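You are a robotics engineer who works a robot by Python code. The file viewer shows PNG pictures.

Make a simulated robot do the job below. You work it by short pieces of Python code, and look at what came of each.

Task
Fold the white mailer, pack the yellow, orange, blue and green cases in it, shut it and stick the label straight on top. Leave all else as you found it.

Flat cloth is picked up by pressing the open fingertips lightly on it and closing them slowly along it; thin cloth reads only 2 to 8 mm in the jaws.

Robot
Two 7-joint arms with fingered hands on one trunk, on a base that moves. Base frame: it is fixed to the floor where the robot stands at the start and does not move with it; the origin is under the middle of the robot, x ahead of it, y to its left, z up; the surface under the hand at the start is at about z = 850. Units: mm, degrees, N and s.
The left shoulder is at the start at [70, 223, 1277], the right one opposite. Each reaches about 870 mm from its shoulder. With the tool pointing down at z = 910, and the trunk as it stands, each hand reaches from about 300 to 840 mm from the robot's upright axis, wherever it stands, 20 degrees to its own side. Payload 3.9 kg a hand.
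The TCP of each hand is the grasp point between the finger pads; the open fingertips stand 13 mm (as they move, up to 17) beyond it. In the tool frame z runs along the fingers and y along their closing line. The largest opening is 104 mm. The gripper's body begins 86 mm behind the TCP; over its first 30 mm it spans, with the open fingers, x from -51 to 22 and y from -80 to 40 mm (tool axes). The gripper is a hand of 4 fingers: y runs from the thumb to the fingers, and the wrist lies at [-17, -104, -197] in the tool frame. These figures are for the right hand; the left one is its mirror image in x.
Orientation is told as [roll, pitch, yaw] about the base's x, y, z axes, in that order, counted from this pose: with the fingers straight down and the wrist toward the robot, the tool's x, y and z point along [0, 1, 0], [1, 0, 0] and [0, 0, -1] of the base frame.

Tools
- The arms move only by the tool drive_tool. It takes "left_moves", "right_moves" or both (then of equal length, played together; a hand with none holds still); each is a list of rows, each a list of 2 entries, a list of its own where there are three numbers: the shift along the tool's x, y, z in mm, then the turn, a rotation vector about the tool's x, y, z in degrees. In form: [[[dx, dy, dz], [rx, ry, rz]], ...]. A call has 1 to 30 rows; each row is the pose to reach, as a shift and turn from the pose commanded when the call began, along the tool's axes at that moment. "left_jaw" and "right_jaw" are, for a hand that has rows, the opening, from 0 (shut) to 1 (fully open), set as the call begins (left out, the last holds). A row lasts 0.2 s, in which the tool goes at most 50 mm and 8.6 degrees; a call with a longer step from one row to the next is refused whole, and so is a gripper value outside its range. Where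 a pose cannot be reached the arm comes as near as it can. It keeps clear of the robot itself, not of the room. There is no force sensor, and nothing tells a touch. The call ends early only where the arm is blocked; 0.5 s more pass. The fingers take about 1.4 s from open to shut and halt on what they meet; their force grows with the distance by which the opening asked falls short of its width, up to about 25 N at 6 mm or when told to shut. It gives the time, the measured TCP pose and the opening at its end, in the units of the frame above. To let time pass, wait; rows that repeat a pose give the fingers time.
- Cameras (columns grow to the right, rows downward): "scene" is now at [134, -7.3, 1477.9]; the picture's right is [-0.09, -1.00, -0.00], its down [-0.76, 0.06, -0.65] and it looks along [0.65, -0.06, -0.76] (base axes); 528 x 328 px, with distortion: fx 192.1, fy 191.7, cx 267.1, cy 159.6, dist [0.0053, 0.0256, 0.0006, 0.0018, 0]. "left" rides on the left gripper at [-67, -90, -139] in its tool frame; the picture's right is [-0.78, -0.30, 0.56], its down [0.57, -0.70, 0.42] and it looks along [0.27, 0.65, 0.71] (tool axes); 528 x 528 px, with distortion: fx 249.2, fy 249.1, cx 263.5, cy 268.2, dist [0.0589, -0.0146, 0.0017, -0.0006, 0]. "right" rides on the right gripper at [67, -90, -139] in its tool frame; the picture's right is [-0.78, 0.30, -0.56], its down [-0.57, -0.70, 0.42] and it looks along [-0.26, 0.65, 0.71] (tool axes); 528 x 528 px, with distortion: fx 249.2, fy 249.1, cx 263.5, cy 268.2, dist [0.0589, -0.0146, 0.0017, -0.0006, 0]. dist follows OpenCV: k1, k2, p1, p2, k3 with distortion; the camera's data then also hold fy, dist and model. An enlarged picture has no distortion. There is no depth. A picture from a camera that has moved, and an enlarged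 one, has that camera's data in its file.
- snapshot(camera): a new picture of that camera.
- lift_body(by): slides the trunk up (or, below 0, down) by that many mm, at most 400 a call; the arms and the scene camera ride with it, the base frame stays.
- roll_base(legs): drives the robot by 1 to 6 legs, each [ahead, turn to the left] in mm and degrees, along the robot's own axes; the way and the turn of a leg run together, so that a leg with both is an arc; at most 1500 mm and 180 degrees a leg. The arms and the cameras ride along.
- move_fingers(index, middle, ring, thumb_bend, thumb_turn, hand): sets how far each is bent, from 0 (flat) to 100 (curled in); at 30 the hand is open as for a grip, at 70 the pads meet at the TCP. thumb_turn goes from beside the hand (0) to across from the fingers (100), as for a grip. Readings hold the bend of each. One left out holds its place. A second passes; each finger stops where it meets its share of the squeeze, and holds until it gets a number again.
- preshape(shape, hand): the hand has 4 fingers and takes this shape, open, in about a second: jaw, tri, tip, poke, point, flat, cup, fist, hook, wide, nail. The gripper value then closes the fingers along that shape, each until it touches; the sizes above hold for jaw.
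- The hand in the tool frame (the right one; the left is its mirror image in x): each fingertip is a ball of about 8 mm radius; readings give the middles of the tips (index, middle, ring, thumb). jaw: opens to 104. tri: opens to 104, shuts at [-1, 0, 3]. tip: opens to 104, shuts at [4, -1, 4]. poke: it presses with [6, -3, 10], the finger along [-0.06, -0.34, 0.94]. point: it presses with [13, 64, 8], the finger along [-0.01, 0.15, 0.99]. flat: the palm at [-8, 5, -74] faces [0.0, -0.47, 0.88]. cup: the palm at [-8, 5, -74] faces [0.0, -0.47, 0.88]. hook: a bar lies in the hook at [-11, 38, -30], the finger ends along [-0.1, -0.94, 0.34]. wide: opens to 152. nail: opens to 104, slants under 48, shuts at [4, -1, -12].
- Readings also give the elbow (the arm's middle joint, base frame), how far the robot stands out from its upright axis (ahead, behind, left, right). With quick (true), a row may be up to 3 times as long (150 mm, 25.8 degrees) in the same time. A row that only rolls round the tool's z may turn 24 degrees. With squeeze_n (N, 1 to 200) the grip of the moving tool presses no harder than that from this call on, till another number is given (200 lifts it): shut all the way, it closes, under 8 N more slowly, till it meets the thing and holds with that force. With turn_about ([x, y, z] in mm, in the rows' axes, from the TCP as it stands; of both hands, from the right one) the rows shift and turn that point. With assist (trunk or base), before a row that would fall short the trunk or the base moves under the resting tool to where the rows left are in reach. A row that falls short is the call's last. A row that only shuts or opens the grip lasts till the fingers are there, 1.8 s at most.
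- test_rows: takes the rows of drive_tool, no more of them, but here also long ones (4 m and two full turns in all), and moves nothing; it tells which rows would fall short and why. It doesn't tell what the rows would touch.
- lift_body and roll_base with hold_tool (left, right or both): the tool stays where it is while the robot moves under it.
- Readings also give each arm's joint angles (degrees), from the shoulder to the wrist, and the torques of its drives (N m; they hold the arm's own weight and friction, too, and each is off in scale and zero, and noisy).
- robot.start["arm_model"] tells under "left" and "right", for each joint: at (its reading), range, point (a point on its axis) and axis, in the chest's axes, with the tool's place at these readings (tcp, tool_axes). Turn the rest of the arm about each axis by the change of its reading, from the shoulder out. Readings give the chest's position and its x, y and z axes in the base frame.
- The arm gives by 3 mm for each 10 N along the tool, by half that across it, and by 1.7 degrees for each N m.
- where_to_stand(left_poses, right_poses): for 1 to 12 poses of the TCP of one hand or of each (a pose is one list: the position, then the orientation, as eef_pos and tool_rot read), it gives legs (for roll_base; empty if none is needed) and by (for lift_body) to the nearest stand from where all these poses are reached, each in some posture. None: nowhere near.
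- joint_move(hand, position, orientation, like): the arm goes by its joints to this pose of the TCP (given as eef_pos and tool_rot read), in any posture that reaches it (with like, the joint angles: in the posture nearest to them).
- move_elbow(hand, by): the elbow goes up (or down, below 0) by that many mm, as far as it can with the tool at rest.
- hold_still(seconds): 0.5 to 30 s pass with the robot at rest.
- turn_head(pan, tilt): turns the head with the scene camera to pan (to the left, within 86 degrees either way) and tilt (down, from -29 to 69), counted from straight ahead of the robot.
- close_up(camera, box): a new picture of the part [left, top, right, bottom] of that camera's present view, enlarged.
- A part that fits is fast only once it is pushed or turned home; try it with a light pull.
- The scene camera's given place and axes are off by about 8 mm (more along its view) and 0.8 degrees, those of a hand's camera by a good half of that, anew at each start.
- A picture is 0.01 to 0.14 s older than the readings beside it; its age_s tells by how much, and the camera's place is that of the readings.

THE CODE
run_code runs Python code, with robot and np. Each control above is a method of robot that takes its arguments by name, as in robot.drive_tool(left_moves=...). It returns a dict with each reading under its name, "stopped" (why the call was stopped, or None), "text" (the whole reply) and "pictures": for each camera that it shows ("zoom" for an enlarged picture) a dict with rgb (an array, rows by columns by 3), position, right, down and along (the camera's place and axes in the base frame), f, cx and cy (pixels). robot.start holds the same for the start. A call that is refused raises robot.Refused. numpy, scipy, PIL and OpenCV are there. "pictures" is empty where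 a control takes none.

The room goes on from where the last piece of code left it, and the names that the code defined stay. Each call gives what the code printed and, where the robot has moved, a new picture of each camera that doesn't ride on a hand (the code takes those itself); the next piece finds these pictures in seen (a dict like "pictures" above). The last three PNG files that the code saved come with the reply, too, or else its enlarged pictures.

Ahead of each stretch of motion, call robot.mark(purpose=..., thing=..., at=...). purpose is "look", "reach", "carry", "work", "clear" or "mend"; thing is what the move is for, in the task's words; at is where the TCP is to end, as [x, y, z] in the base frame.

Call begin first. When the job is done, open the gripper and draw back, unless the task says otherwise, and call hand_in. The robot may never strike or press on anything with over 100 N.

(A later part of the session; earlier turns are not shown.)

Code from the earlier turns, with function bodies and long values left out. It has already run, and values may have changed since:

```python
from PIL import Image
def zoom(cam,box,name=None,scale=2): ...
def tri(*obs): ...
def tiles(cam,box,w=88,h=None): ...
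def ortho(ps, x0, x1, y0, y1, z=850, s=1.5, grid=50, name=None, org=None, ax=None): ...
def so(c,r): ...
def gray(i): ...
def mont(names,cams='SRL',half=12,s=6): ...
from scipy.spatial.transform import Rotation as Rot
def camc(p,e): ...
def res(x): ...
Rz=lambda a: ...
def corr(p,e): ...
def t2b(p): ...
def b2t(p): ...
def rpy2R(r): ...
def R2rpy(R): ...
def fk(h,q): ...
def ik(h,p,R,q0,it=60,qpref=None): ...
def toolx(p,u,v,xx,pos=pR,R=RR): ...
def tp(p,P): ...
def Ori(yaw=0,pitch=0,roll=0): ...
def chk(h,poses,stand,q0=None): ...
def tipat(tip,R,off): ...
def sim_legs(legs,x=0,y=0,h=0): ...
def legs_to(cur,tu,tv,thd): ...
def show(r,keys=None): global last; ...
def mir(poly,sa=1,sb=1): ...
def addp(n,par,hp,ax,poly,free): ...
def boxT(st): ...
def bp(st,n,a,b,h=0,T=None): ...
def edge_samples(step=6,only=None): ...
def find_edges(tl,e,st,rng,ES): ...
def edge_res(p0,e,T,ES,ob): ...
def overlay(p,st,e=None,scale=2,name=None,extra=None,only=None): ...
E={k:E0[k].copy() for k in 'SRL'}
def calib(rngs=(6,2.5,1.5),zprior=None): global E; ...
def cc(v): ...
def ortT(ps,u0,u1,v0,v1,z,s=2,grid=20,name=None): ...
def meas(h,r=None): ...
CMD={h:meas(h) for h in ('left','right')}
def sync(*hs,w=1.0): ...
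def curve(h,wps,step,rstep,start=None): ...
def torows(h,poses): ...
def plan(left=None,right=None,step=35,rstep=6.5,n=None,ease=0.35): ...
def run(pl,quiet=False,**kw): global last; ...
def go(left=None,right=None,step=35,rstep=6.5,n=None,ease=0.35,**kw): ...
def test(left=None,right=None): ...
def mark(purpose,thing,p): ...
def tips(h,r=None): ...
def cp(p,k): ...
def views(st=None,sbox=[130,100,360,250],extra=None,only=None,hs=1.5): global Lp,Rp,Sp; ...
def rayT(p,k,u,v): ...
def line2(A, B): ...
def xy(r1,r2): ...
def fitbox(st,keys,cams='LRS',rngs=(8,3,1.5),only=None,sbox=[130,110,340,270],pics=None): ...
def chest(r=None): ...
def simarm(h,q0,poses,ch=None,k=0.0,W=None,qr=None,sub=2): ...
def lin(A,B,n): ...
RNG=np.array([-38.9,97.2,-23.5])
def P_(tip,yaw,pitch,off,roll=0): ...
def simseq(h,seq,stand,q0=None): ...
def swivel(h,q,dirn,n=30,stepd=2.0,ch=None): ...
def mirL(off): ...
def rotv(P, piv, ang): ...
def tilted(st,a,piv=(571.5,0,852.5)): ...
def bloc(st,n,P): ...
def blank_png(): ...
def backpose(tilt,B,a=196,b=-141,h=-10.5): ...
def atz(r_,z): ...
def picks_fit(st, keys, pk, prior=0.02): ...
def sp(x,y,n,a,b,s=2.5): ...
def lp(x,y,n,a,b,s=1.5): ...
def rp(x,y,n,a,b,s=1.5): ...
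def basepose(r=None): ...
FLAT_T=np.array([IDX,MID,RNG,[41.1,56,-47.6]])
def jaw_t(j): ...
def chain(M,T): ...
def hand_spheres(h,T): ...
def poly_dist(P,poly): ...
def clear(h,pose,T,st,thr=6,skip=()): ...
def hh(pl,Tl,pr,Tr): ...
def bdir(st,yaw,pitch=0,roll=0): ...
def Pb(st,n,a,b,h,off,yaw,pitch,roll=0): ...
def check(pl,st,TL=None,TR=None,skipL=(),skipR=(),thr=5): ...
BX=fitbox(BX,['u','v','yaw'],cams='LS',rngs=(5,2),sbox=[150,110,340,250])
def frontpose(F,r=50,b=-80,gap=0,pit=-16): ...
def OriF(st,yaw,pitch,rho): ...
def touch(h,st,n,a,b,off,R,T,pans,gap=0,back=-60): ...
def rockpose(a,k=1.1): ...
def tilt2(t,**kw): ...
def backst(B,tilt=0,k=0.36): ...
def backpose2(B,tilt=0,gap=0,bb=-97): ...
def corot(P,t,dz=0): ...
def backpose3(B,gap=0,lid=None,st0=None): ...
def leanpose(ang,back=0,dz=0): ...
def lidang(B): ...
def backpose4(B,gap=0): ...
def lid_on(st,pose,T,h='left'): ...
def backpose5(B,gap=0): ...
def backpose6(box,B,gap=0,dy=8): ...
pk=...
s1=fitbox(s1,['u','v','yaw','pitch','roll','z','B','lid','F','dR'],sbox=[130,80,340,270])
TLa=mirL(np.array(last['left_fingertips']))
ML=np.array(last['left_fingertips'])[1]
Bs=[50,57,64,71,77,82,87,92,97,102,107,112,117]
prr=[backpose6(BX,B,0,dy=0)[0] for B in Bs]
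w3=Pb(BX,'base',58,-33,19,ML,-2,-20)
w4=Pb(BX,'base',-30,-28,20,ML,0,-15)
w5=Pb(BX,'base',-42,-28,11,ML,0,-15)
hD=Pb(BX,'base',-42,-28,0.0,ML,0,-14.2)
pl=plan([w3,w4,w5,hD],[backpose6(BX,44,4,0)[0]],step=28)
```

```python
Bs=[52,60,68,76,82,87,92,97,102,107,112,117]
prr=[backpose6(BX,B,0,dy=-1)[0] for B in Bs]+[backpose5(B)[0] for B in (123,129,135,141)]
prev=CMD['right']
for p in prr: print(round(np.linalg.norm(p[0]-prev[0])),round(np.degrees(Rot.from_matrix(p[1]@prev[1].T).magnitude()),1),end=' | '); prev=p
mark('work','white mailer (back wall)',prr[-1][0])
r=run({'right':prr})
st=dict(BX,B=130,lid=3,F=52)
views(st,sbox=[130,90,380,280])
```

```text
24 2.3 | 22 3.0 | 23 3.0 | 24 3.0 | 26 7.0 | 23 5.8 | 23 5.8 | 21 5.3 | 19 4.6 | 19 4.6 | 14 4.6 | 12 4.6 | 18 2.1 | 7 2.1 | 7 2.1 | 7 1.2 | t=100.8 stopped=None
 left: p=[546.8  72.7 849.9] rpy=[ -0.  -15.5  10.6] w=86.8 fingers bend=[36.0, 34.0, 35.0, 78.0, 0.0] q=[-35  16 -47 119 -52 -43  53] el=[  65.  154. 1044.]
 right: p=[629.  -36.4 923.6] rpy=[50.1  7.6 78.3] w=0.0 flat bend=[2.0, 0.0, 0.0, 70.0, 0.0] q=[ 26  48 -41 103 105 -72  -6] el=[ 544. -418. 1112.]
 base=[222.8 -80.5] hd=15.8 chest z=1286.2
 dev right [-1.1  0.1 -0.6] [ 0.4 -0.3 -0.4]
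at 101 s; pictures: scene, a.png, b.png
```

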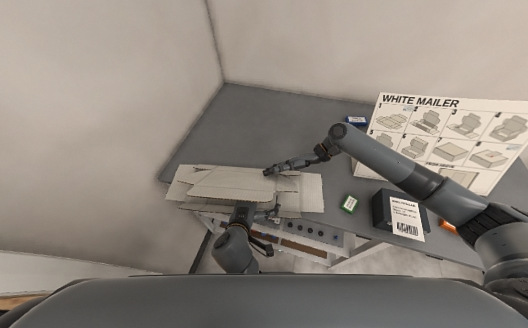

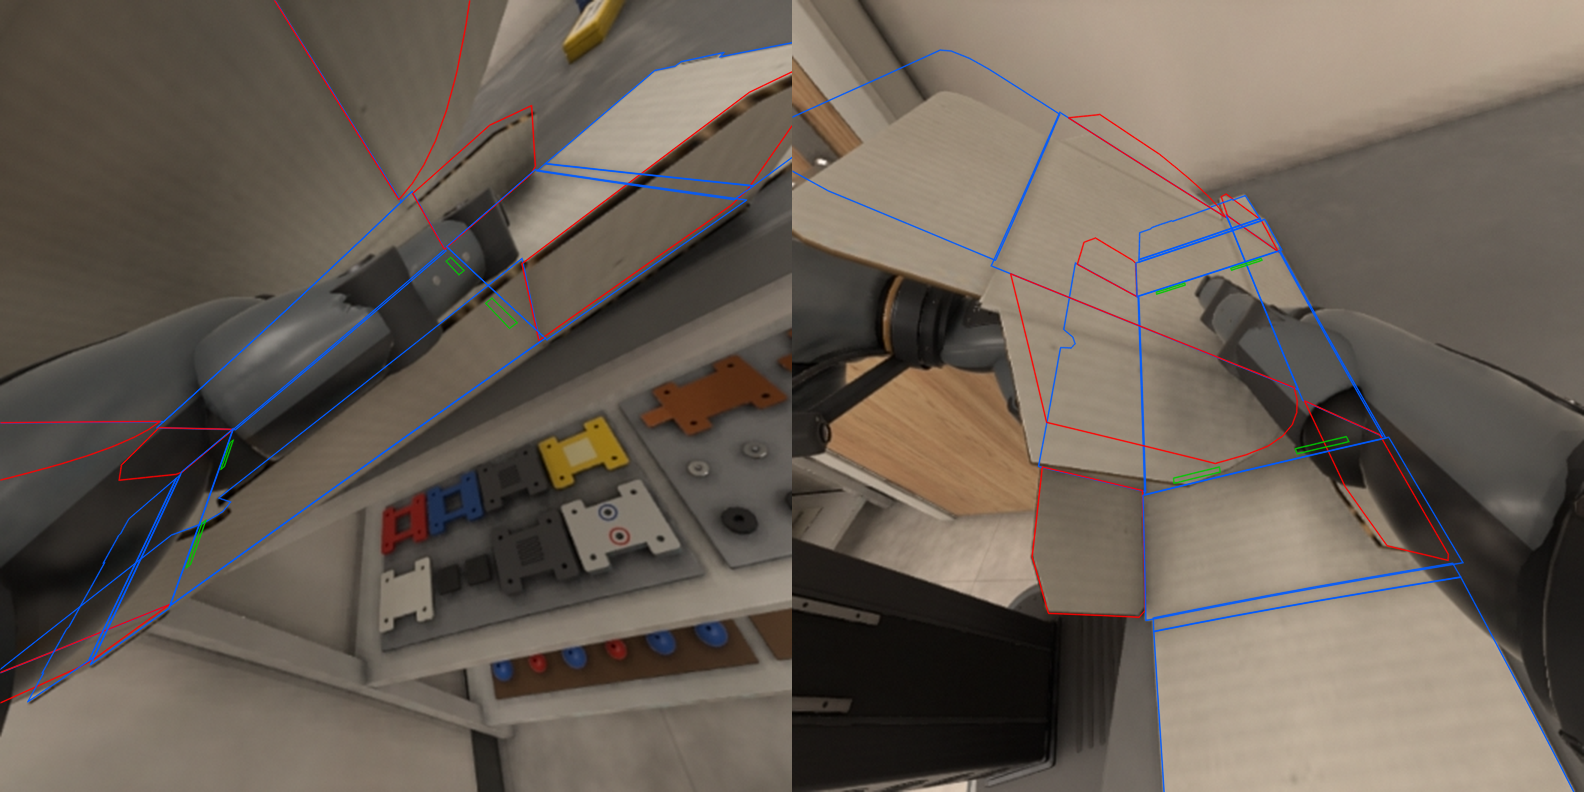

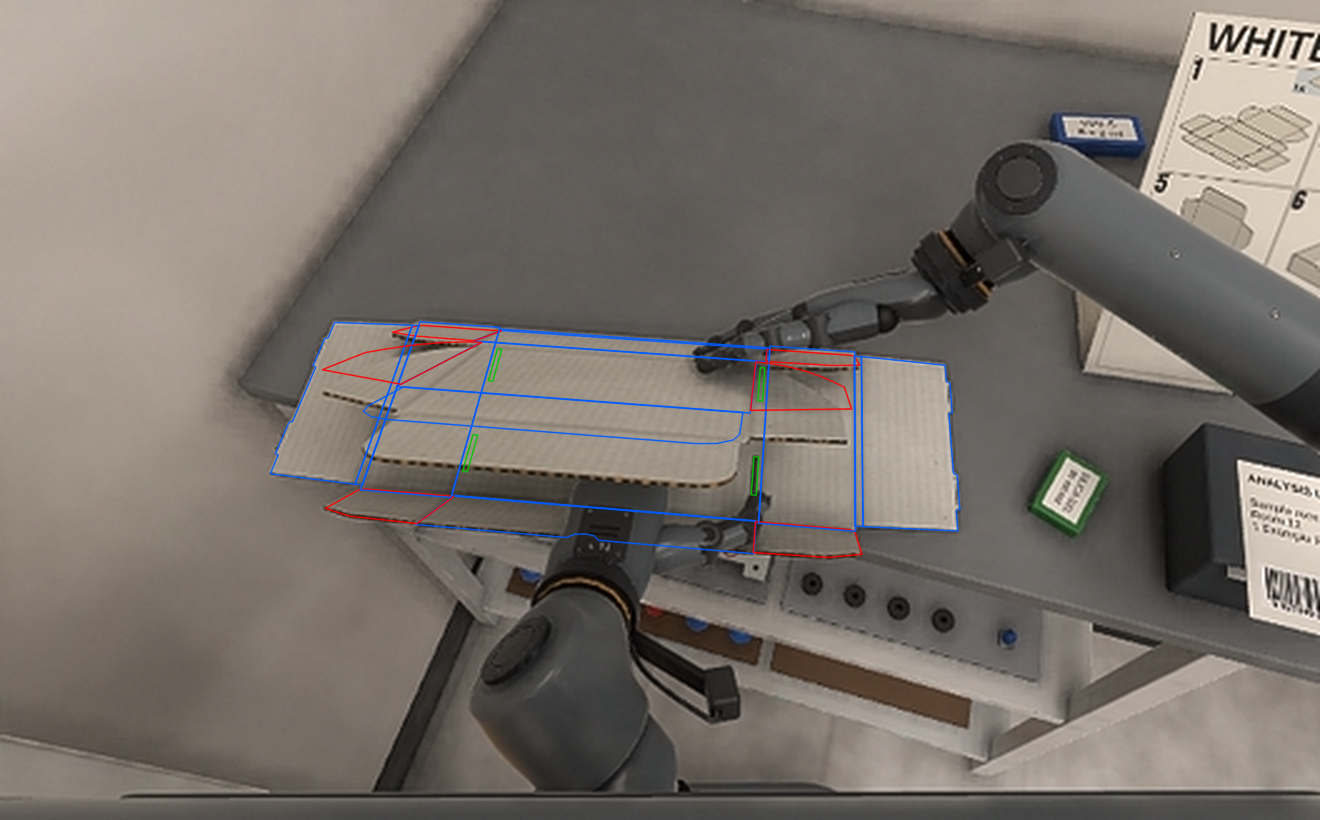

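```python
s1=picks_fit(dict(BX,B=132,lid=8,F=52,dR=2),['B','lid','dR','eBR'],[lp(534,112,'eBR',137,-197.4),rp(1380,546,'eBR',137,-197.4),rp(1032,461,'dR',282,-178),sp(847,441,'dR',282,-178),sp(324,394,'dL',282,178),rp(981,306,'lid',310,-113)])
print(bloc(s1,'B',tips('right')).round(1)); print(bloc(s1,'lid',tips('right')).round(1)); print(last['right_fingertips'])
print(clear('right',meas('right'),np.array(last['right_fingertips']),s1,8))
def backpose7(B,gap=0):
    st=dict(BX,B=B,lid=min(8,np.interp(B,[145,155,165,175],[8,-5,-27,-45])),dR=2)
    R=OriF(st,np.interp(B,[120,175],[95,86]),np.interp(B,[120,175],[-5,0]),np.interp(B,[141,150,175],[57,60,54]))
    a=np.interp(B,[141,175],[134,137]); b=-90
    return (tipat(bp(st,'B',a,b,-10-gap),R,RNG),R),st
Bs=[147,153,159,165,170,174,177]
prr=[backpose7(B,-g)[0] for B,g in zip(Bs,np.linspace(0.5,4,len(Bs)))]
prev=CMD['right']
for (p,R),B in zip(prr,Bs):
    s=backpose7(B)[1]
    print(B,p.round(),R2rpy(R).round(),round(np.linalg.norm(p-prev[0]),1),round(np.degrees(Rot.from_matrix(R@prev[1].T).magnitude()),1),clear('right',(p,R),FLAT_T,s,3),hh(CMD['left'],TLa,(p,R),FLAT_T),lid_on(s,meas('left'),TLa)); prev=(p,R)
test(None,prr)
```

```text
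{'B': 135.0, 'lid': 2.9, 'dR': 4.3, 'eBR': -1.2} [1.5 0.9 0.7 0.7 1.  1.2]
[[ 188.4  -76.    -7.4]
 [ 158.4  -72.2   -6.4]
 [ 134.6  -89.    -6.5]
 [ 222.5 -105.8  -31.5]]
[[ 188.   -76.    -9.2]
 [ 158.1  -72.2   -6.6]
 [ 134.3  -89.    -5.6]
 [ 220.9 -105.8  -35. ]]
[[16.1, 91.7, -19.7], [-11.0, 106.0, -20.1], [-39.2, 99.1, -25.7], [41.6, 55.8, -47.4]]
{'B': 'rng3:-3', 'lid': 'mid3:-3', 'eBR': 'rng2:6'}
147 [624. -35. 923.] [52.  9. 77.] 6.5 2.5 {'B': 'rng3:-0'} idx1-idx3:58 (np.float64(2.0), 'tuck:wrist')
153 [618. -34. 919.] [52. 10. 76.] 7.0 1.3 {'B': 'rng3:-1'} idx2-idx3:53 (np.float64(-6.0), 'tuck:wrist')
159 [613. -34. 912.] [50. 10. 75.] 8.2 1.4 {'B': 'rng3:-1'} idx2-idx3:46 (np.float64(-14.0), 'tuck:wrist')
165 [609. -34. 905.] [49. 10. 75.] 8.1 1.4 {'B': 'rng3:-2'} idx2-idx3:39 (np.float64(-26.0), 'lid:mid1')
170 [606. -34. 899.] [48. 10. 74.] 6.9 1.2 {'B': 'rng3:-3'} idx2-idx3:34 (np.float64(-35.0), 'lid:mid1')
174 [603. -34. 894.] [47. 10. 74.] 5.6 0.9 {'base': 'rng3:3', 'B': 'rng3:-3'} idx2-idx3:30 (np.float64(-43.0), 'lid:mid1')
177 [603. -34. 890.] [46. 10. 74.] 3.8 0.2 {'base': 'rng3:-1', 'B': 'rng3:-4', 'table': 'rng3:1'} idx2-idx3:28 (np.float64(-48.0), 'lid:mid1')
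every row is in reach
right fingertips at the last pose, as now bent (base frame): [[619.0, -135.0, 899.0], [641.0, -137.0, 878.0], [655.0, -158.0, 863.0], [605.0, -161.0, 941.0]]
at 101 s; pictures: scene
```

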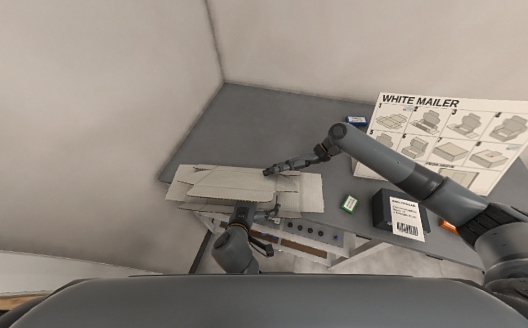

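```python
mark('work','white mailer (back wall crease)',prr[-1][0])
r=run({'right':prr})
st=dict(BX,B=170,lid=-35,F=52)
views(st,sbox=[130,110,380,300]); print(r['right_fingertips'])
```

```text
t=102.7 stopped=None
 left: p=[546.   73.1 848.6] rpy=[  0.  -15.4  10.7] w=87.2 fingers bend=[34.0, 33.0, 35.0, 78.0, 0.0] q=[-35  16 -46 119 -51 -43  53] el=[  65.  154. 1044.]
 right: p=[610.3 -32.  901.7] rpy=[43.9  4.5 72.1] w=0.0 flat bend=[1.0, 0.0, 0.0, 70.0, 0.0] q=[ 20  51 -42 112  96 -61  -4] el=[ 515. -440. 1108.]
 base=[222.7 -80.5] hd=15.8 chest z=1285.7
 dev right [ 7.7  2.2 11.2] [ 4.4 -4.  -1.6]
[[15.7, 93.1, -21.0], [-10.5, 108.2, -22.0], [-38.8, 100.9, -29.4], [41.6, 55.8, -47.4]]
at 103 s; pictures: scene, a.png, b.png
```

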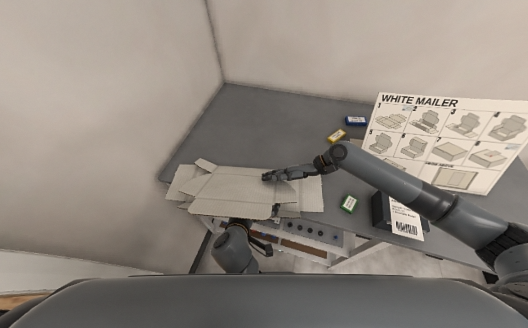

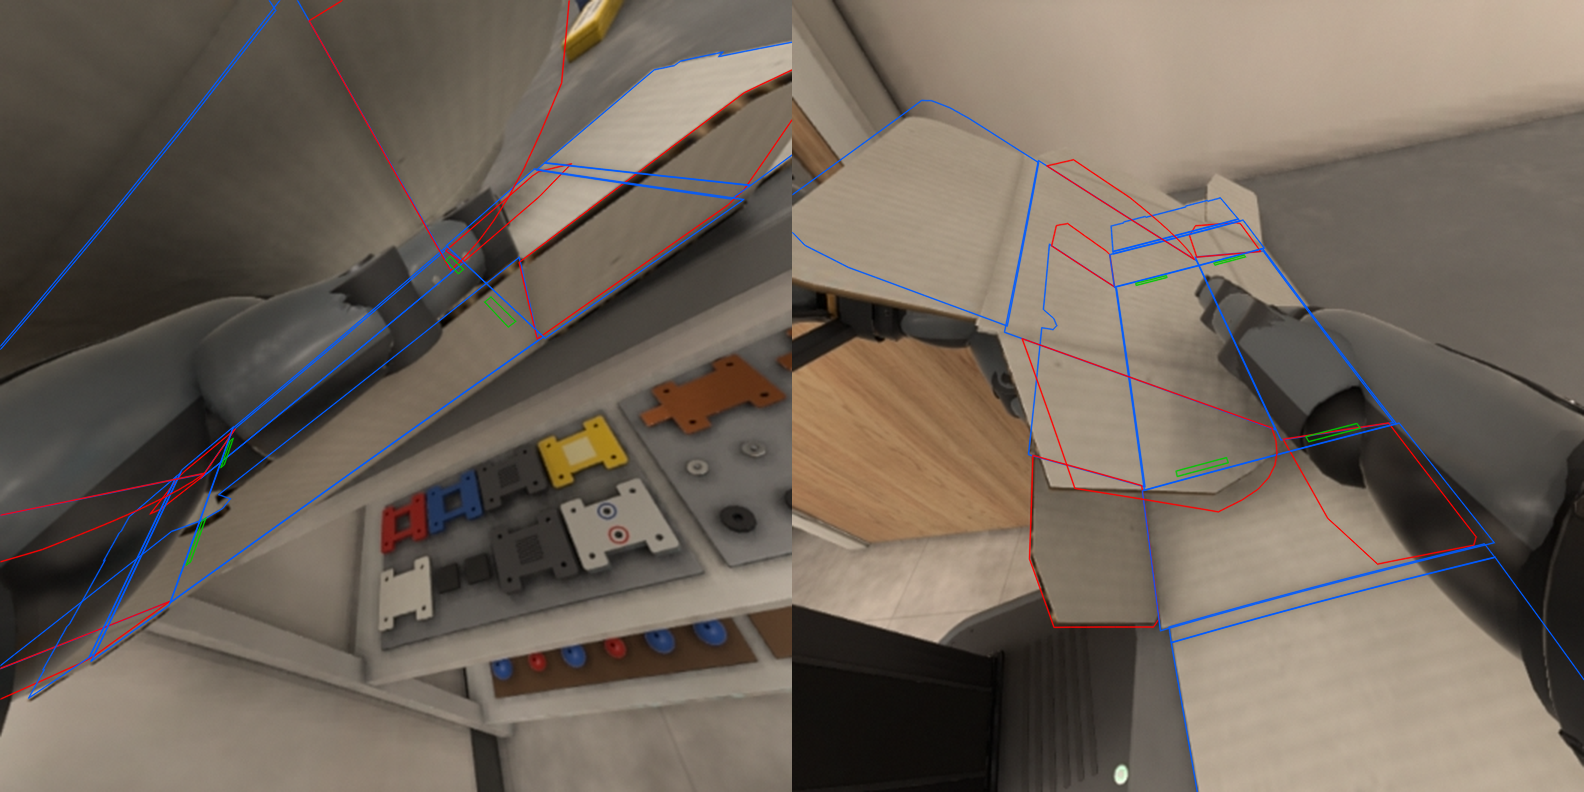

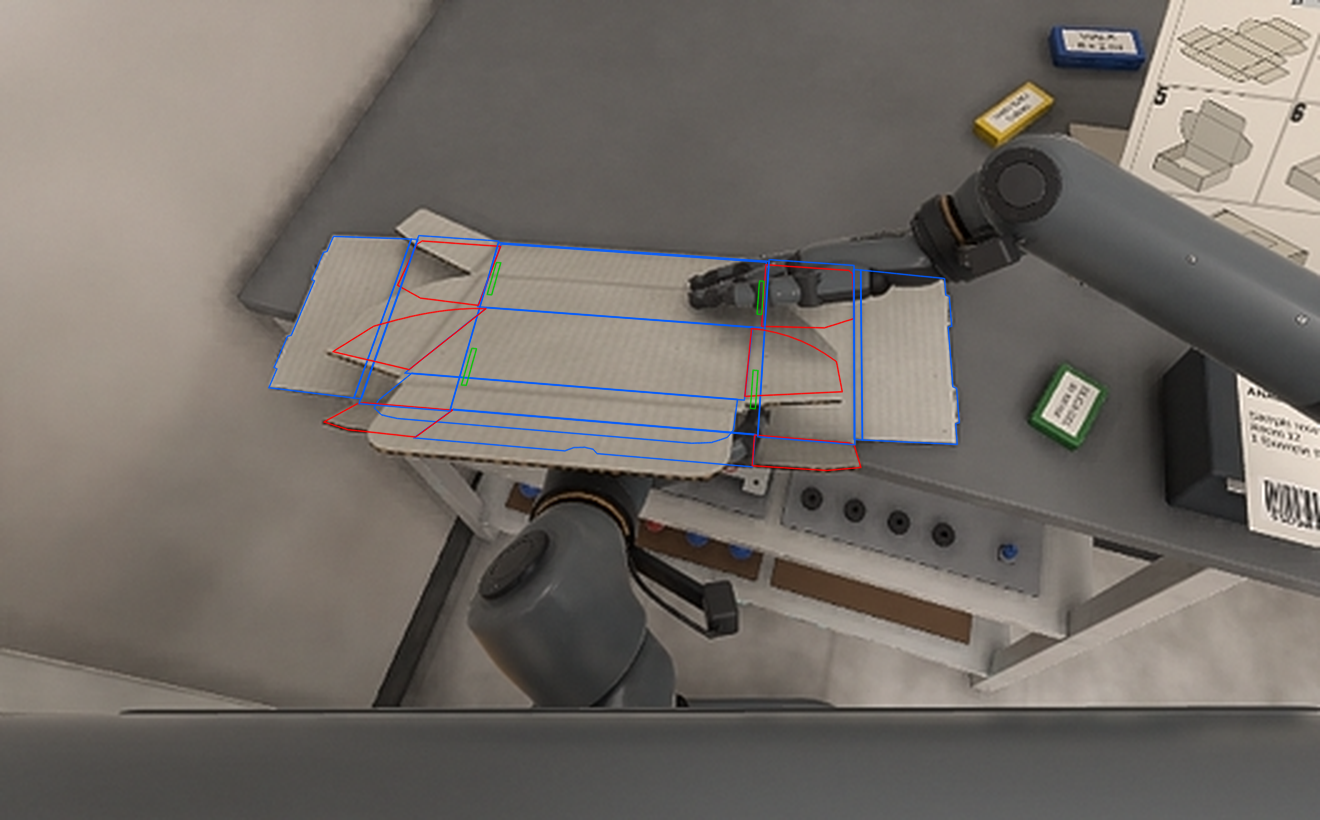

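```python
z1=zoom('scene',[170,140,250,190]); z2=zoom('right',[240,90,340,190]); z3=zoom('left',[250,60,400,210]); z4=zoom('scene',[250,145,330,195])
a=np.hstack([np.array(Image.fromarray(z['rgb']).resize((845,525),Image.LANCZOS)) for z in (z1,z4)]); Image.fromarray(a).save('a.png')
Image.fromarray(np.hstack([z2['rgb'],z3['rgb']])).resize((1584,792),Image.LANCZOS).save('c.png')
s1=picks_fit(dict(BX,B=142,lid=0,F=52,dR=2,eBL=-40),['B','lid','dR','eBL','tuck','dL'],[rp(1049,488,'dR',282,-178),rp(1217,492,'dR',222,-178),sp(841,402,'dR',282,-178),sp(328,353,'dL',282,178),rp(977,320,'lid',310,-113),sp(397,231,'eBL',137,197.4),sp(423,208,'eBL',85,196),sp(469,272,'B',153,121)])
overlay(Sp,s1,E['S'],2.5,'b.png')
print(bloc(s1,'B',tips('right')).round(1), clear('right',meas('right'),np.array(last['right_fingertips']),s1,8),clear('left',meas('left'),TLa,s1,8))
print(last['right_drive torques'] if 'right_drive torques' in last else [k for k in last])
```

```text
{'B': 142.8, 'lid': 3.8, 'dR': 8.6, 'eBL': -22.6, 'tuck': 0.0, 'dL': 4.6} [0.9 1.6 1.2 1.2 0.8 3.4 2.1 2.4]
[[ 184.5  -71.8   -3.9]
 [ 154.8  -69.2   -3.5]
 [ 132.2  -88.5   -3.7]
 [ 221.4 -101.3  -25.2]] {'B': 'rng3:-6', 'lid': 'mid3:-6', 'eBR': 'rng2:0', 'dR': 'mid2:4'} {'base': 'mid3:-4', 'F': 'th1:-0', 'table': 'mid3:-2'}
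['stopped', 'text', 'time', 'left_eef_pos', 'left_tool_rot', 'left_gripper_width', 'left_shape', 'left_bend', 'left_fingertips', 'left_joint angles', 'left_joint torques', 'left_elbow', 'right_eef_pos', 'right_tool_rot', 'right_gripper_width', 'right_shape', 'right_bend', 'right_fingertips', 'right_joint angles', 'right_joint torques', 'right_elbow', "right joints allow a turn about the tool's z of", 'trunk travel left (down, up)', 'robot x, y, heading', 'stands out', 'chest position', 'chest axes', 'head pan, tilt', 'pictures']
at 103 s; pictures: a.png, c.png, b.png
```

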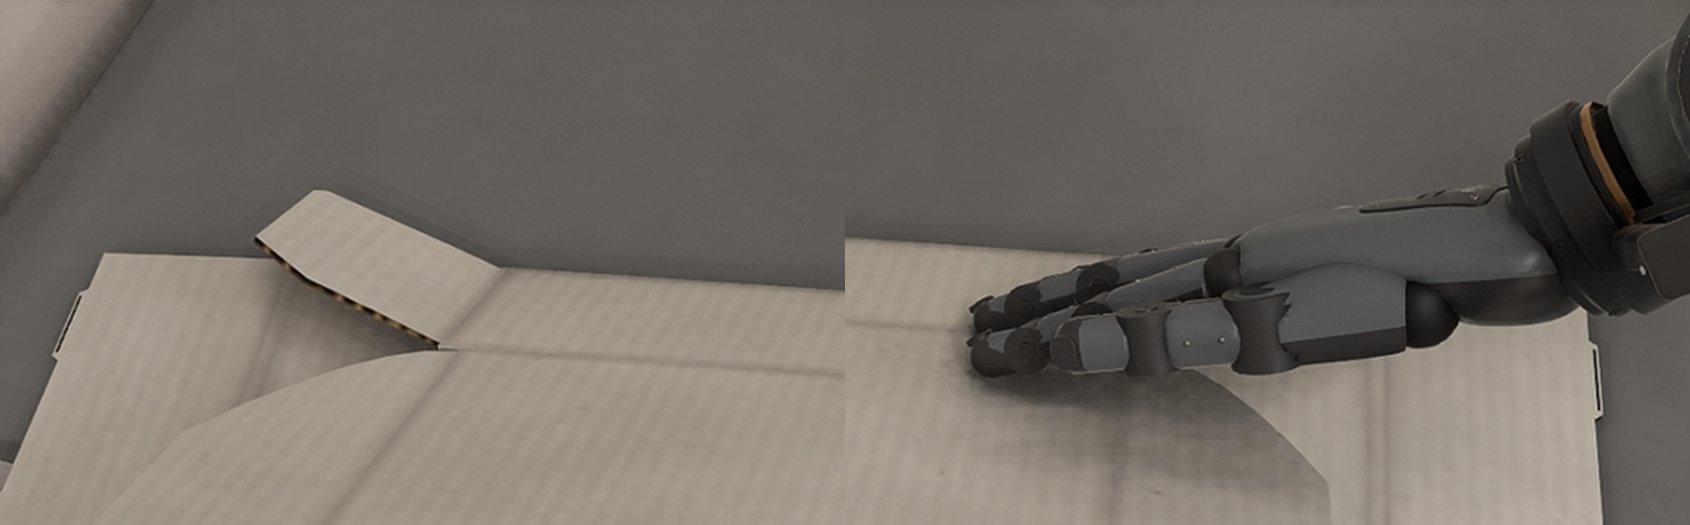

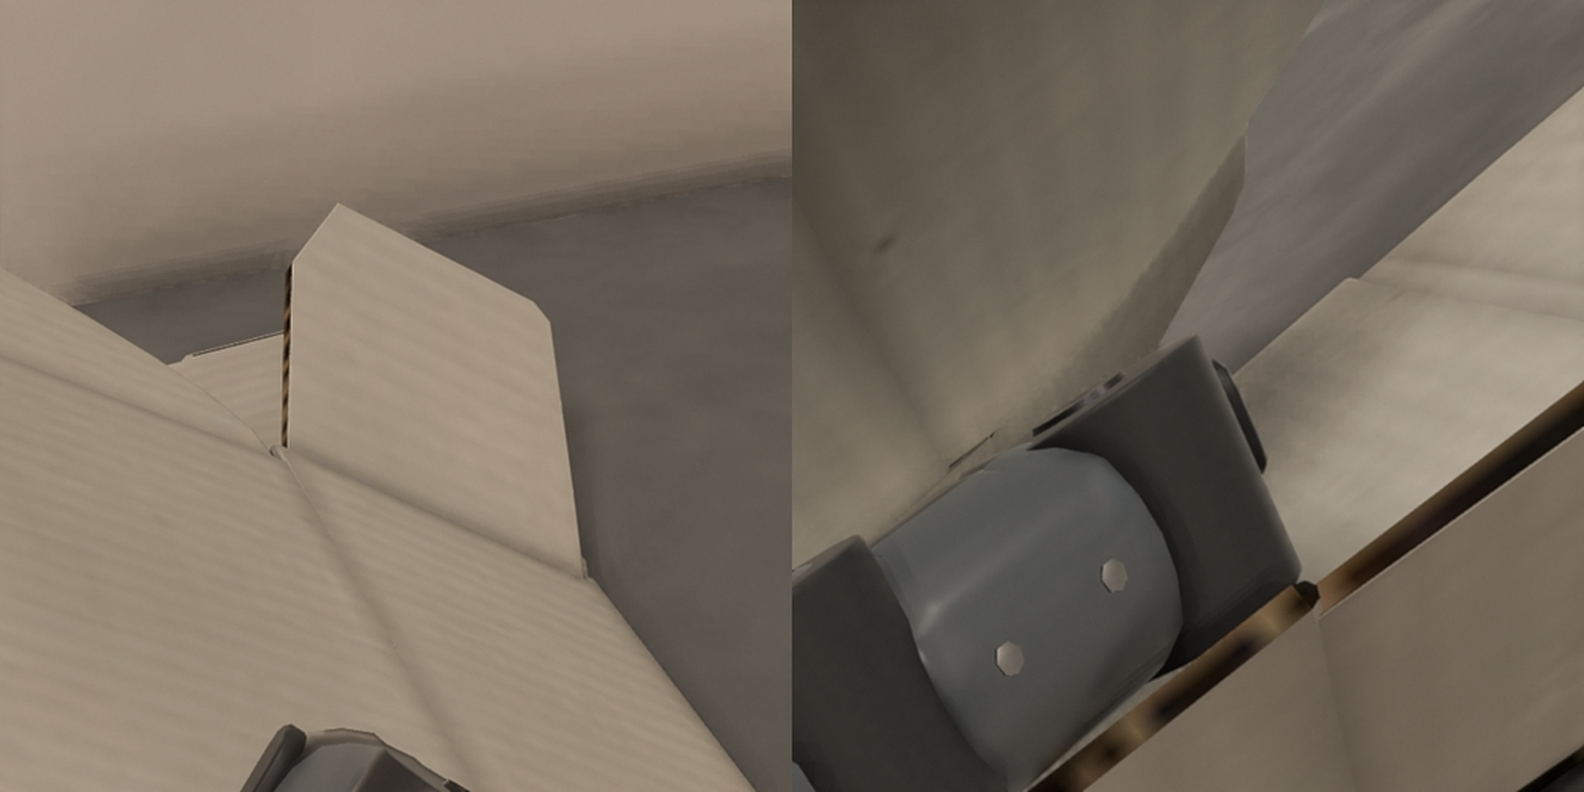

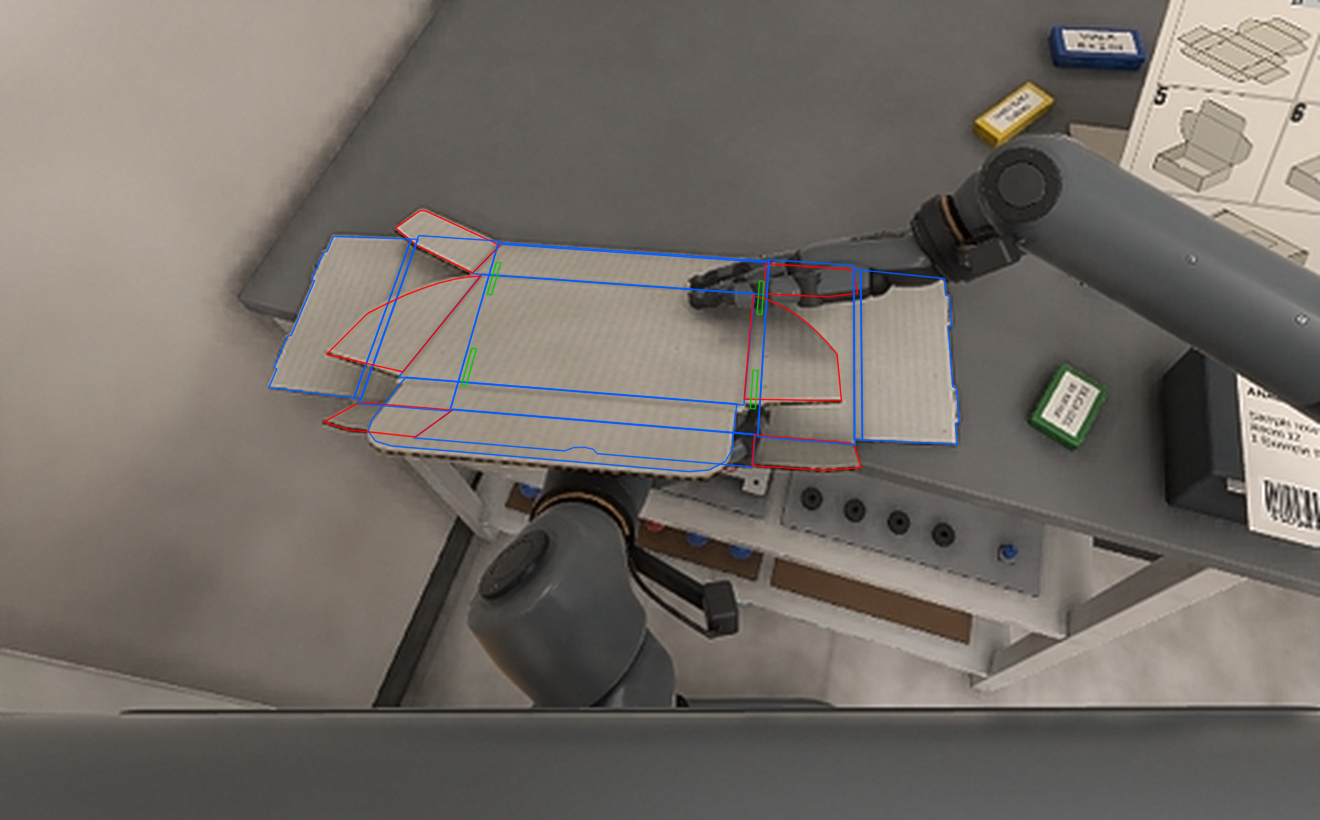

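```python
p1=[backpose7(165,-1)[0],backpose7(152,-1)[0]]
mark('work','white mailer (back wall crease)',p1[-1][0])
r=run({'right':p1})
r=robot.hold_still(seconds=5); last=r
prr=[backpose5(B)[0] for B in (141,129)]+[backpose6(BX,B,2,dy=-1)[0] for B in (117,111,105,99,93,87,81,75,68,61,55)]
prr=[(p+Rz(BX['yaw'])@[0,-30*min(1,i/10),0],R) for i,(p,R) in enumerate(prr)]
prev=CMD['right']
for p in prr: print(round(np.linalg.norm(p[0]-prev[0])),round(np.degrees(Rot.from_matrix(p[1]@prev[1].T).magnitude()),1),clear('right',p,FLAT_T,None,10),end=' | '); prev=p
mark('clear','white mailer (back wall)',prr[-1][0])
r=run({'right':prr})
st=dict(BX,B=66,lid=0,F=52,eBL=-8)
views(st,sbox=[130,70,380,260])
```

```text
t=103.6 stopped=None
 left: p=[546.6  72.  849.6] rpy=[  0.1 -15.6  10.6] w=86.8 fingers bend=[36.0, 35.0, 35.0, 78.0, 0.0] q=[-35  16 -47 119 -52 -43  53] el=[  63.  150. 1045.]
 right: p=[621.7 -30.8 922.1] rpy=[50.9  8.3 75.2] w=0.0 flat bend=[1.0, 6.0, 4.0, 70.0, 0.0] q=[ 24  49 -41 105 104 -70  -3] el=[ 538. -425. 1114.]
 base=[222.7 -80.5] hd=15.9 chest z=1285.5
 dev right [2.7 3.3 2.3] [ 1.3 -1.3 -0.8]
12 3.7 {} | 15 2.5 {} | 21 3.8 {} | 15 5.5 {} | 19 5.6 {} | 23 5.5 {} | 25 6.0 {} | 28 7.0 {} | 28 7.0 {} | 25 6.1 {'sheet': 'wrist:18'} | 21 2.6 {'sheet': 'wrist:8'} | 20 2.6 {'sheet': 'wrist:1'} | 17 2.2 {'sheet': 'wrist:-3'} | t=111.6 stopped=None
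 left: p=[546.7  72.  849.6] rpy=[  0.1 -15.6  10.6] w=86.8 fingers bend=[36.0, 35.0, 35.0, 78.0, 0.0] q=[-35  16 -47 119 -52 -43  53] el=[  64.  156. 1045.]
 right: p=[863.6 -38.4 877.2] rpy=[  3.8 -12.   82.4] w=0.0 flat bend=[0.0, 0.0, 0.0, 70.0, 0.0] q=[ 35  38 -35  75  90 -56 -52] el=[ 576. -359. 1113.]
 base=[222.7 -80.5] hd=15.8 chest z=1287.0
 dev right [-1.6 -0.1 -0.4] [ 0.1  0.1 -0. ]
at 112 s; pictures: scene, a.png, b.png
```

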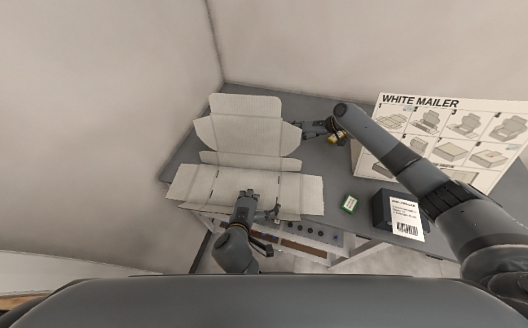

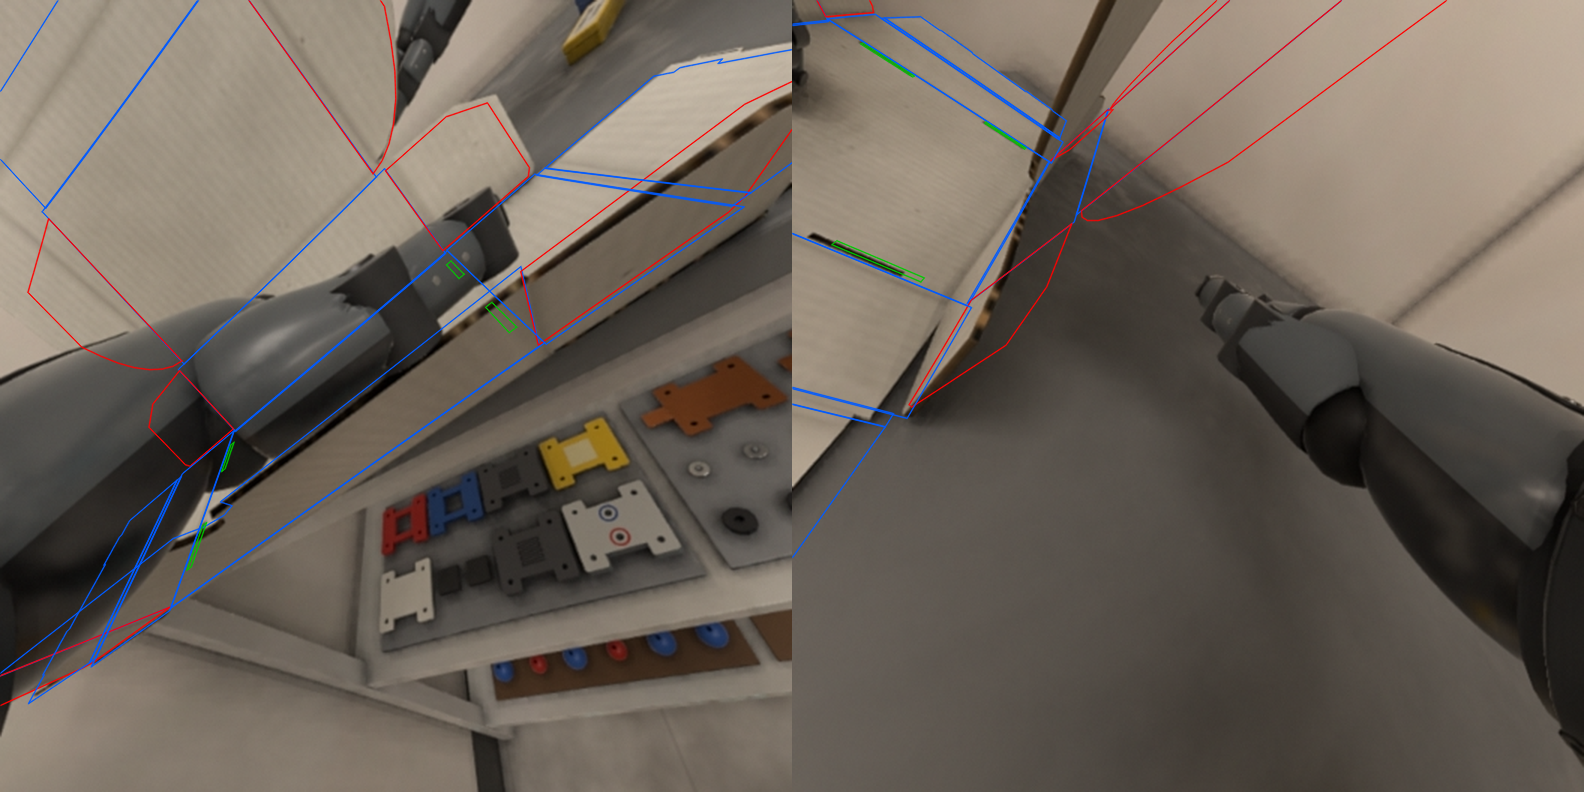

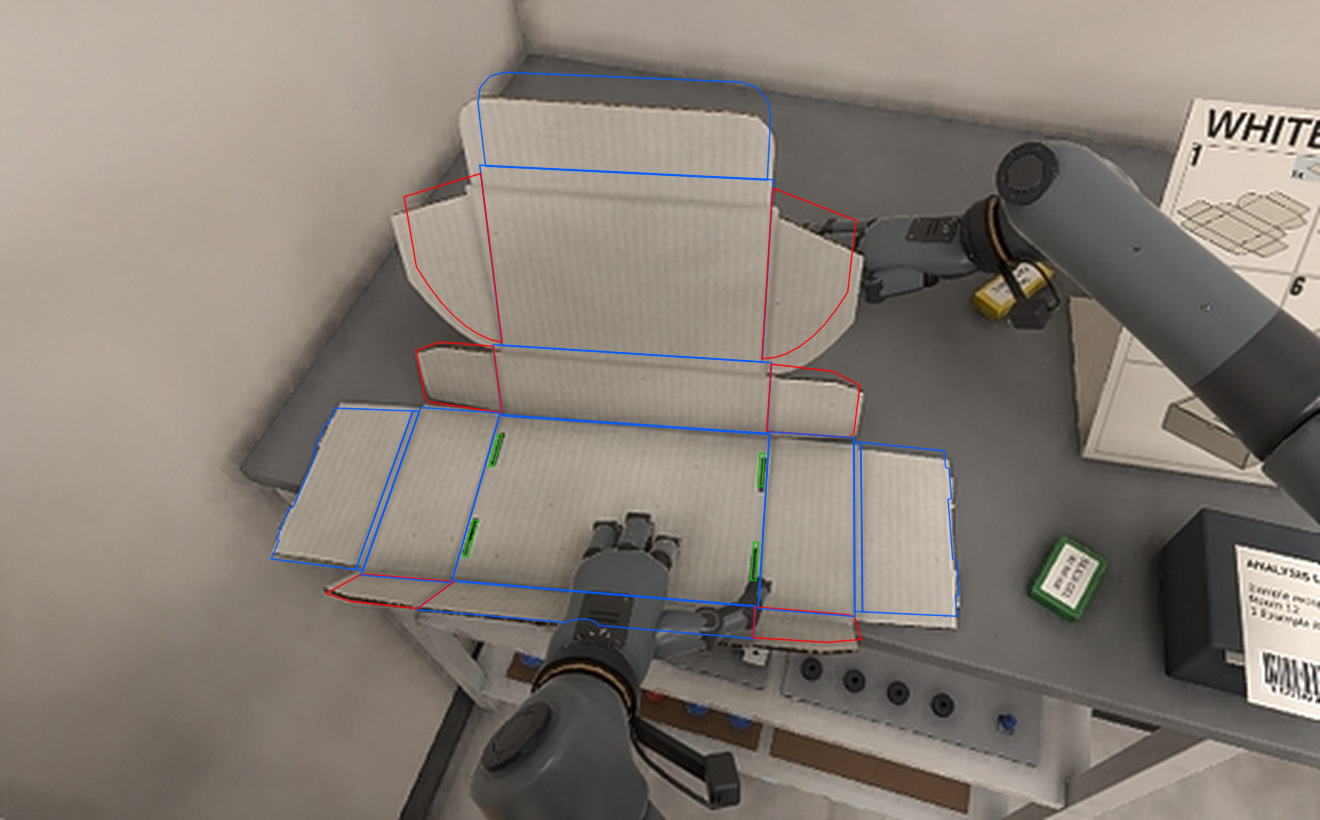

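```python
s1=picks_fit(dict(BX,B=72,lid=0,F=50,eBL=-3),['u','v','yaw','B','lid','F','eBL','eBR'],[sp(273,553,'iL',-75,277),sp(956,627,'iR',-75,-277),sp(948,460,'iR',75,-277),sp(338,404,'iL',75,277),sp(391,214,'dL',282,178),sp(864,257,'dR',282,-178),sp(325,590,'eFL',-137,197),sp(858,650,'eFR',-137,-197),sp(417,352,'eBL',137,197),sp(863,395,'eBR',137,-197),lp(497,96,'eBR',137,-197)])
s1=fitbox(s1,['u','v','yaw','B','lid','F','dR','dL','eBL','eBR','tuck'],sbox=[130,70,350,270])
views(s1,sbox=[130,70,380,260])
c=Rp; o=b2t(cp(Rp,'R')['position']); print(o)
z=zoom('scene',[290,80,420,190],'c.png',2)
```

```text
{'u': 628.2, 'v': 127.4, 'yaw': 9.1, 'B': 68.9, 'lid': 13.1, 'F': 51.6, 'eBL': -3.7, 'eBR': 0.5} [0.7 1.  0.  2.1 3.  3.  0.2 0.4 0.1 0.8 1.4]
{'u': 627.8, 'v': 127.3, 'yaw': 9.0, 'B': 76.7, 'lid': 0.2, 'F': 52.7, 'dR': 6.3, 'dL': 1.1, 'eBL': -7.4, 'eBR': -6.8, 'tuck': 1.8} [17, 61, 305] 0.13
[ 788.44371169 -151.12821128 1000.79804724]
at 112 s; pictures: a.png, b.png, c.png
```

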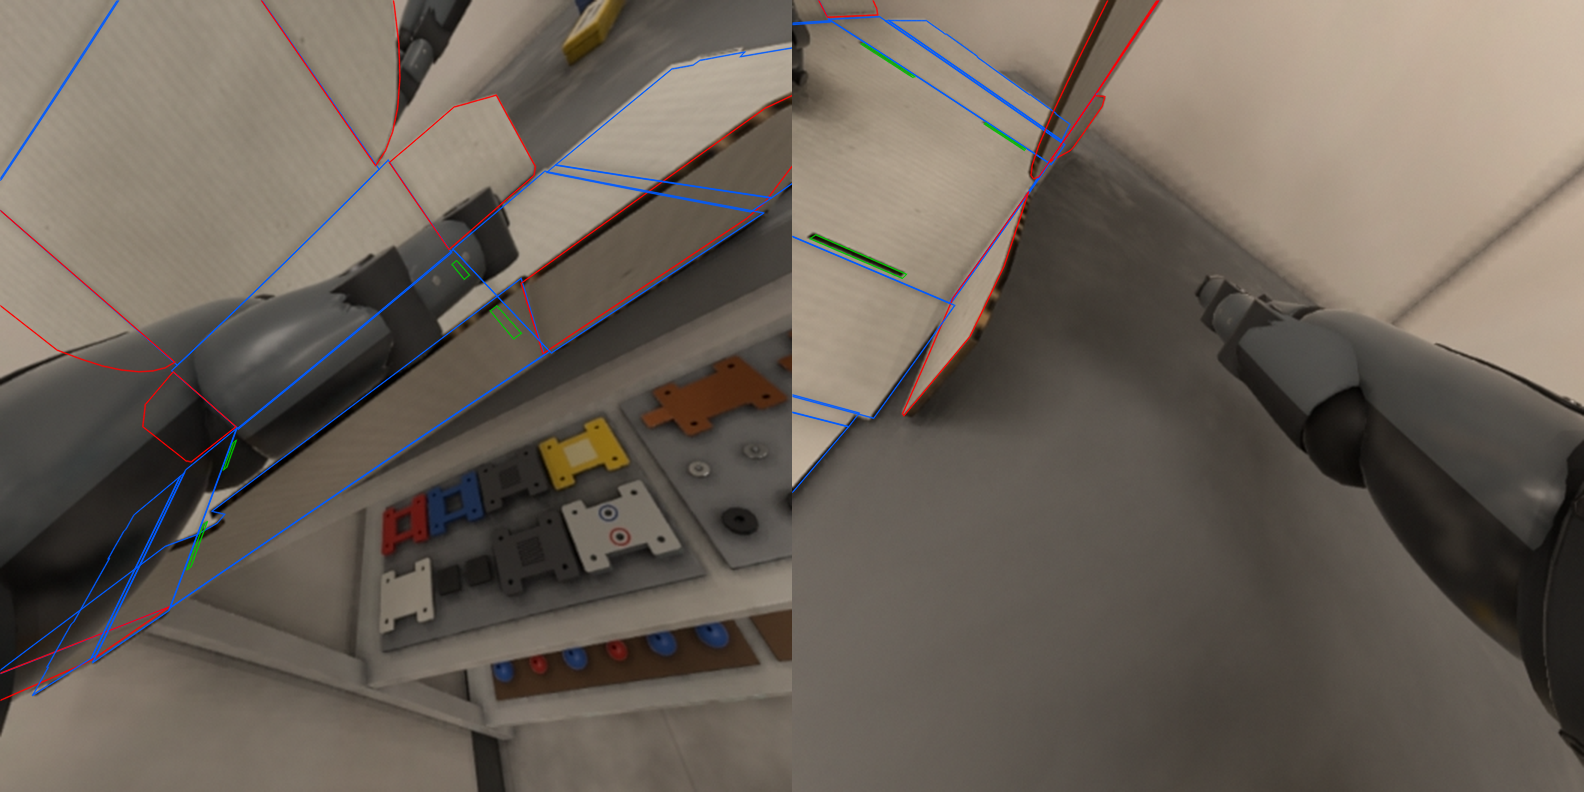

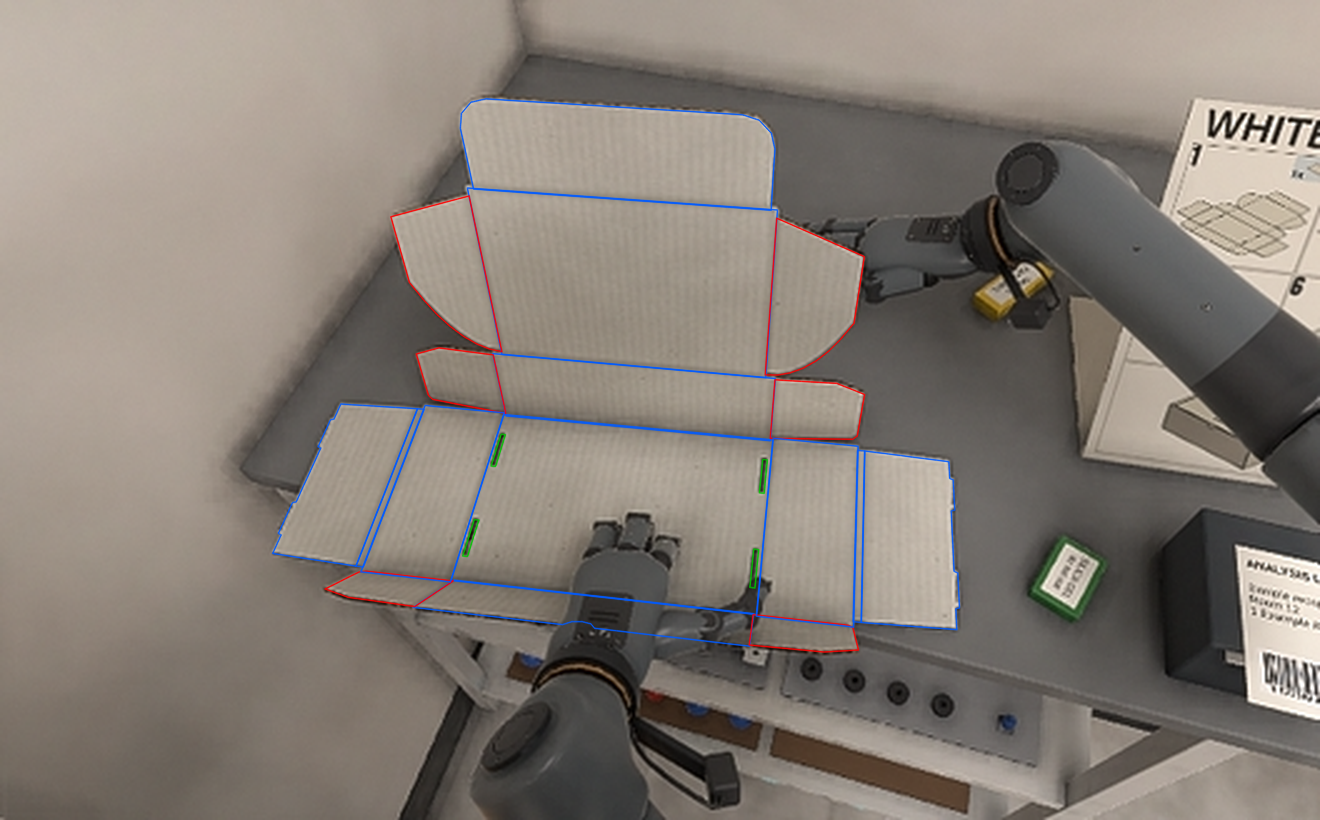

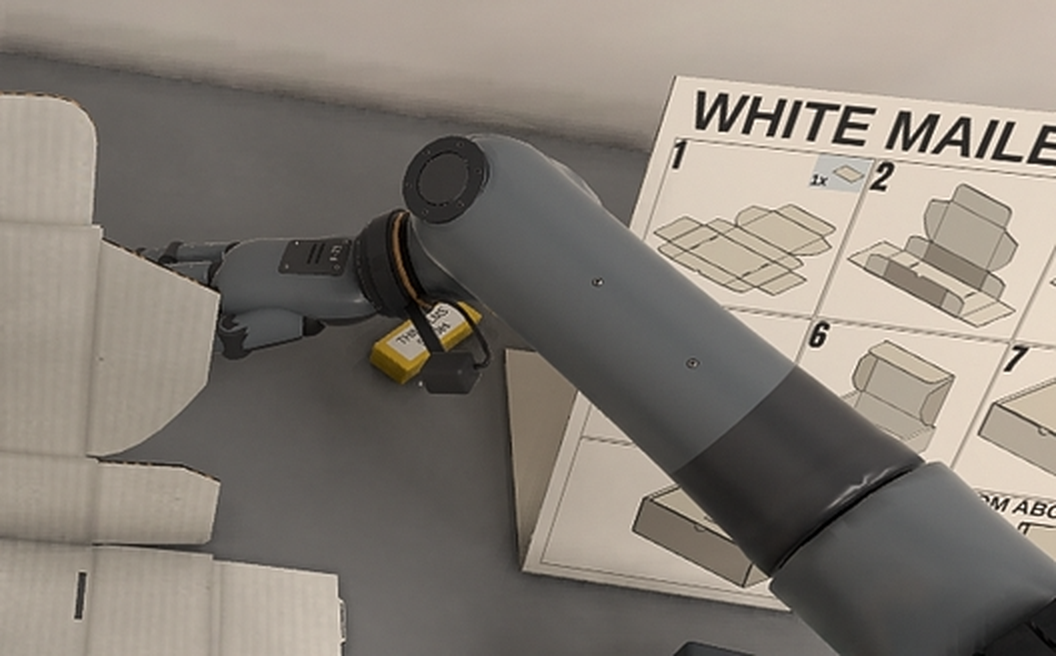

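```python
BX.update({k:s1[k] for k in ('u','v','yaw','B','lid','F','dR','dL','eBL','eBR')})
def warn(pl,st,TL=None,TR=None,skipL=(),skipR=(),thr=4,hthr=30,elv=232):
    n=len(next(iter(pl.values()))); bad=0
    for i in range(n):
        s=st[i] if isinstance(st,list) else st
        L=pl['left'][i] if 'left' in pl else CMD['left']; R=pl['right'][i] if 'right' in pl else CMD['right']
        tl=TL if TL is not None else mirL(np.array(last['left_fingertips'])); tr=TR if TR is not None else np.array(last['right_fingertips'])
        if isinstance(tl,list): tl=tl[i]
        if isinstance(tr,list): tr=tr[i]
        a=clear('left',L,tl,s,thr,skipL) if 'left' in pl else {}; b=clear('right',R,tr,s,thr,skipR) if 'right' in pl else {}; c=hh(L,tl,R,tr)
        for d,sk in ((a,skipL),(b,skipR)):
            for k in sk: d.pop(k,None)
        if a or b or float(c.split(':')[1])<hthr: print(' row',i,'L',a,'R',b,c); bad+=1
    for h in pl:
        o=simarm(h,last[h+'_joint angles'],pl[h],k=0.01,sub=1); mv=max(x[1][1] for x in o); er=max(x[2] for x in o)
        print(h,'q',o[-1][0].round(),'el',o[-1][1].round(),'max v',round(mv),'err',round(er),'rows',n)
        if er>2 or (h=='left' and mv>elv): bad+=1
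    return bad
def TCPb(st,a,b,h,yaw,pitch=0,roll=0): return (bp(st,'base',a,b,h),bdir(st,yaw,pitch,roll))
l1=(CMD['left'][0]+[6,2,30],CMD['left'][1]); l2=TCPb(BX,-5,35,95,0,0)
r2=TCPb(BX,140,-255,52,78,-12)
pl=plan([l1,l2],[r2])
bad=warn(pl,BX,skipL=('base','table'))
print(clear('left',l2,jaw_t(1),BX,15), CMD['right'][0].round(), r2[0].round())
```

```text
row 0 L {} R {'sheet': 'wrist:1'} idx2-th3:220
 row 1 L {} R {'sheet': 'wrist:7'} idx2-th3:205
 row 2 L {} R {'sheet': 'wrist:14'} th3-th2:192
left q [ -9.  11. -30. 131.  -9. -84.  22.] el [ 198.  184. 1000.] max v 184 err 0 rows 6
right q [ 21.  51. -28.  98.  91. -57. -52.] el [ 526. -443. 1121.] max v -373 err 0 rows 6
{} [865. -38. 878.] [ 808. -106.  907.]
at 112 s; pictures: none, as the robot has not moved
```

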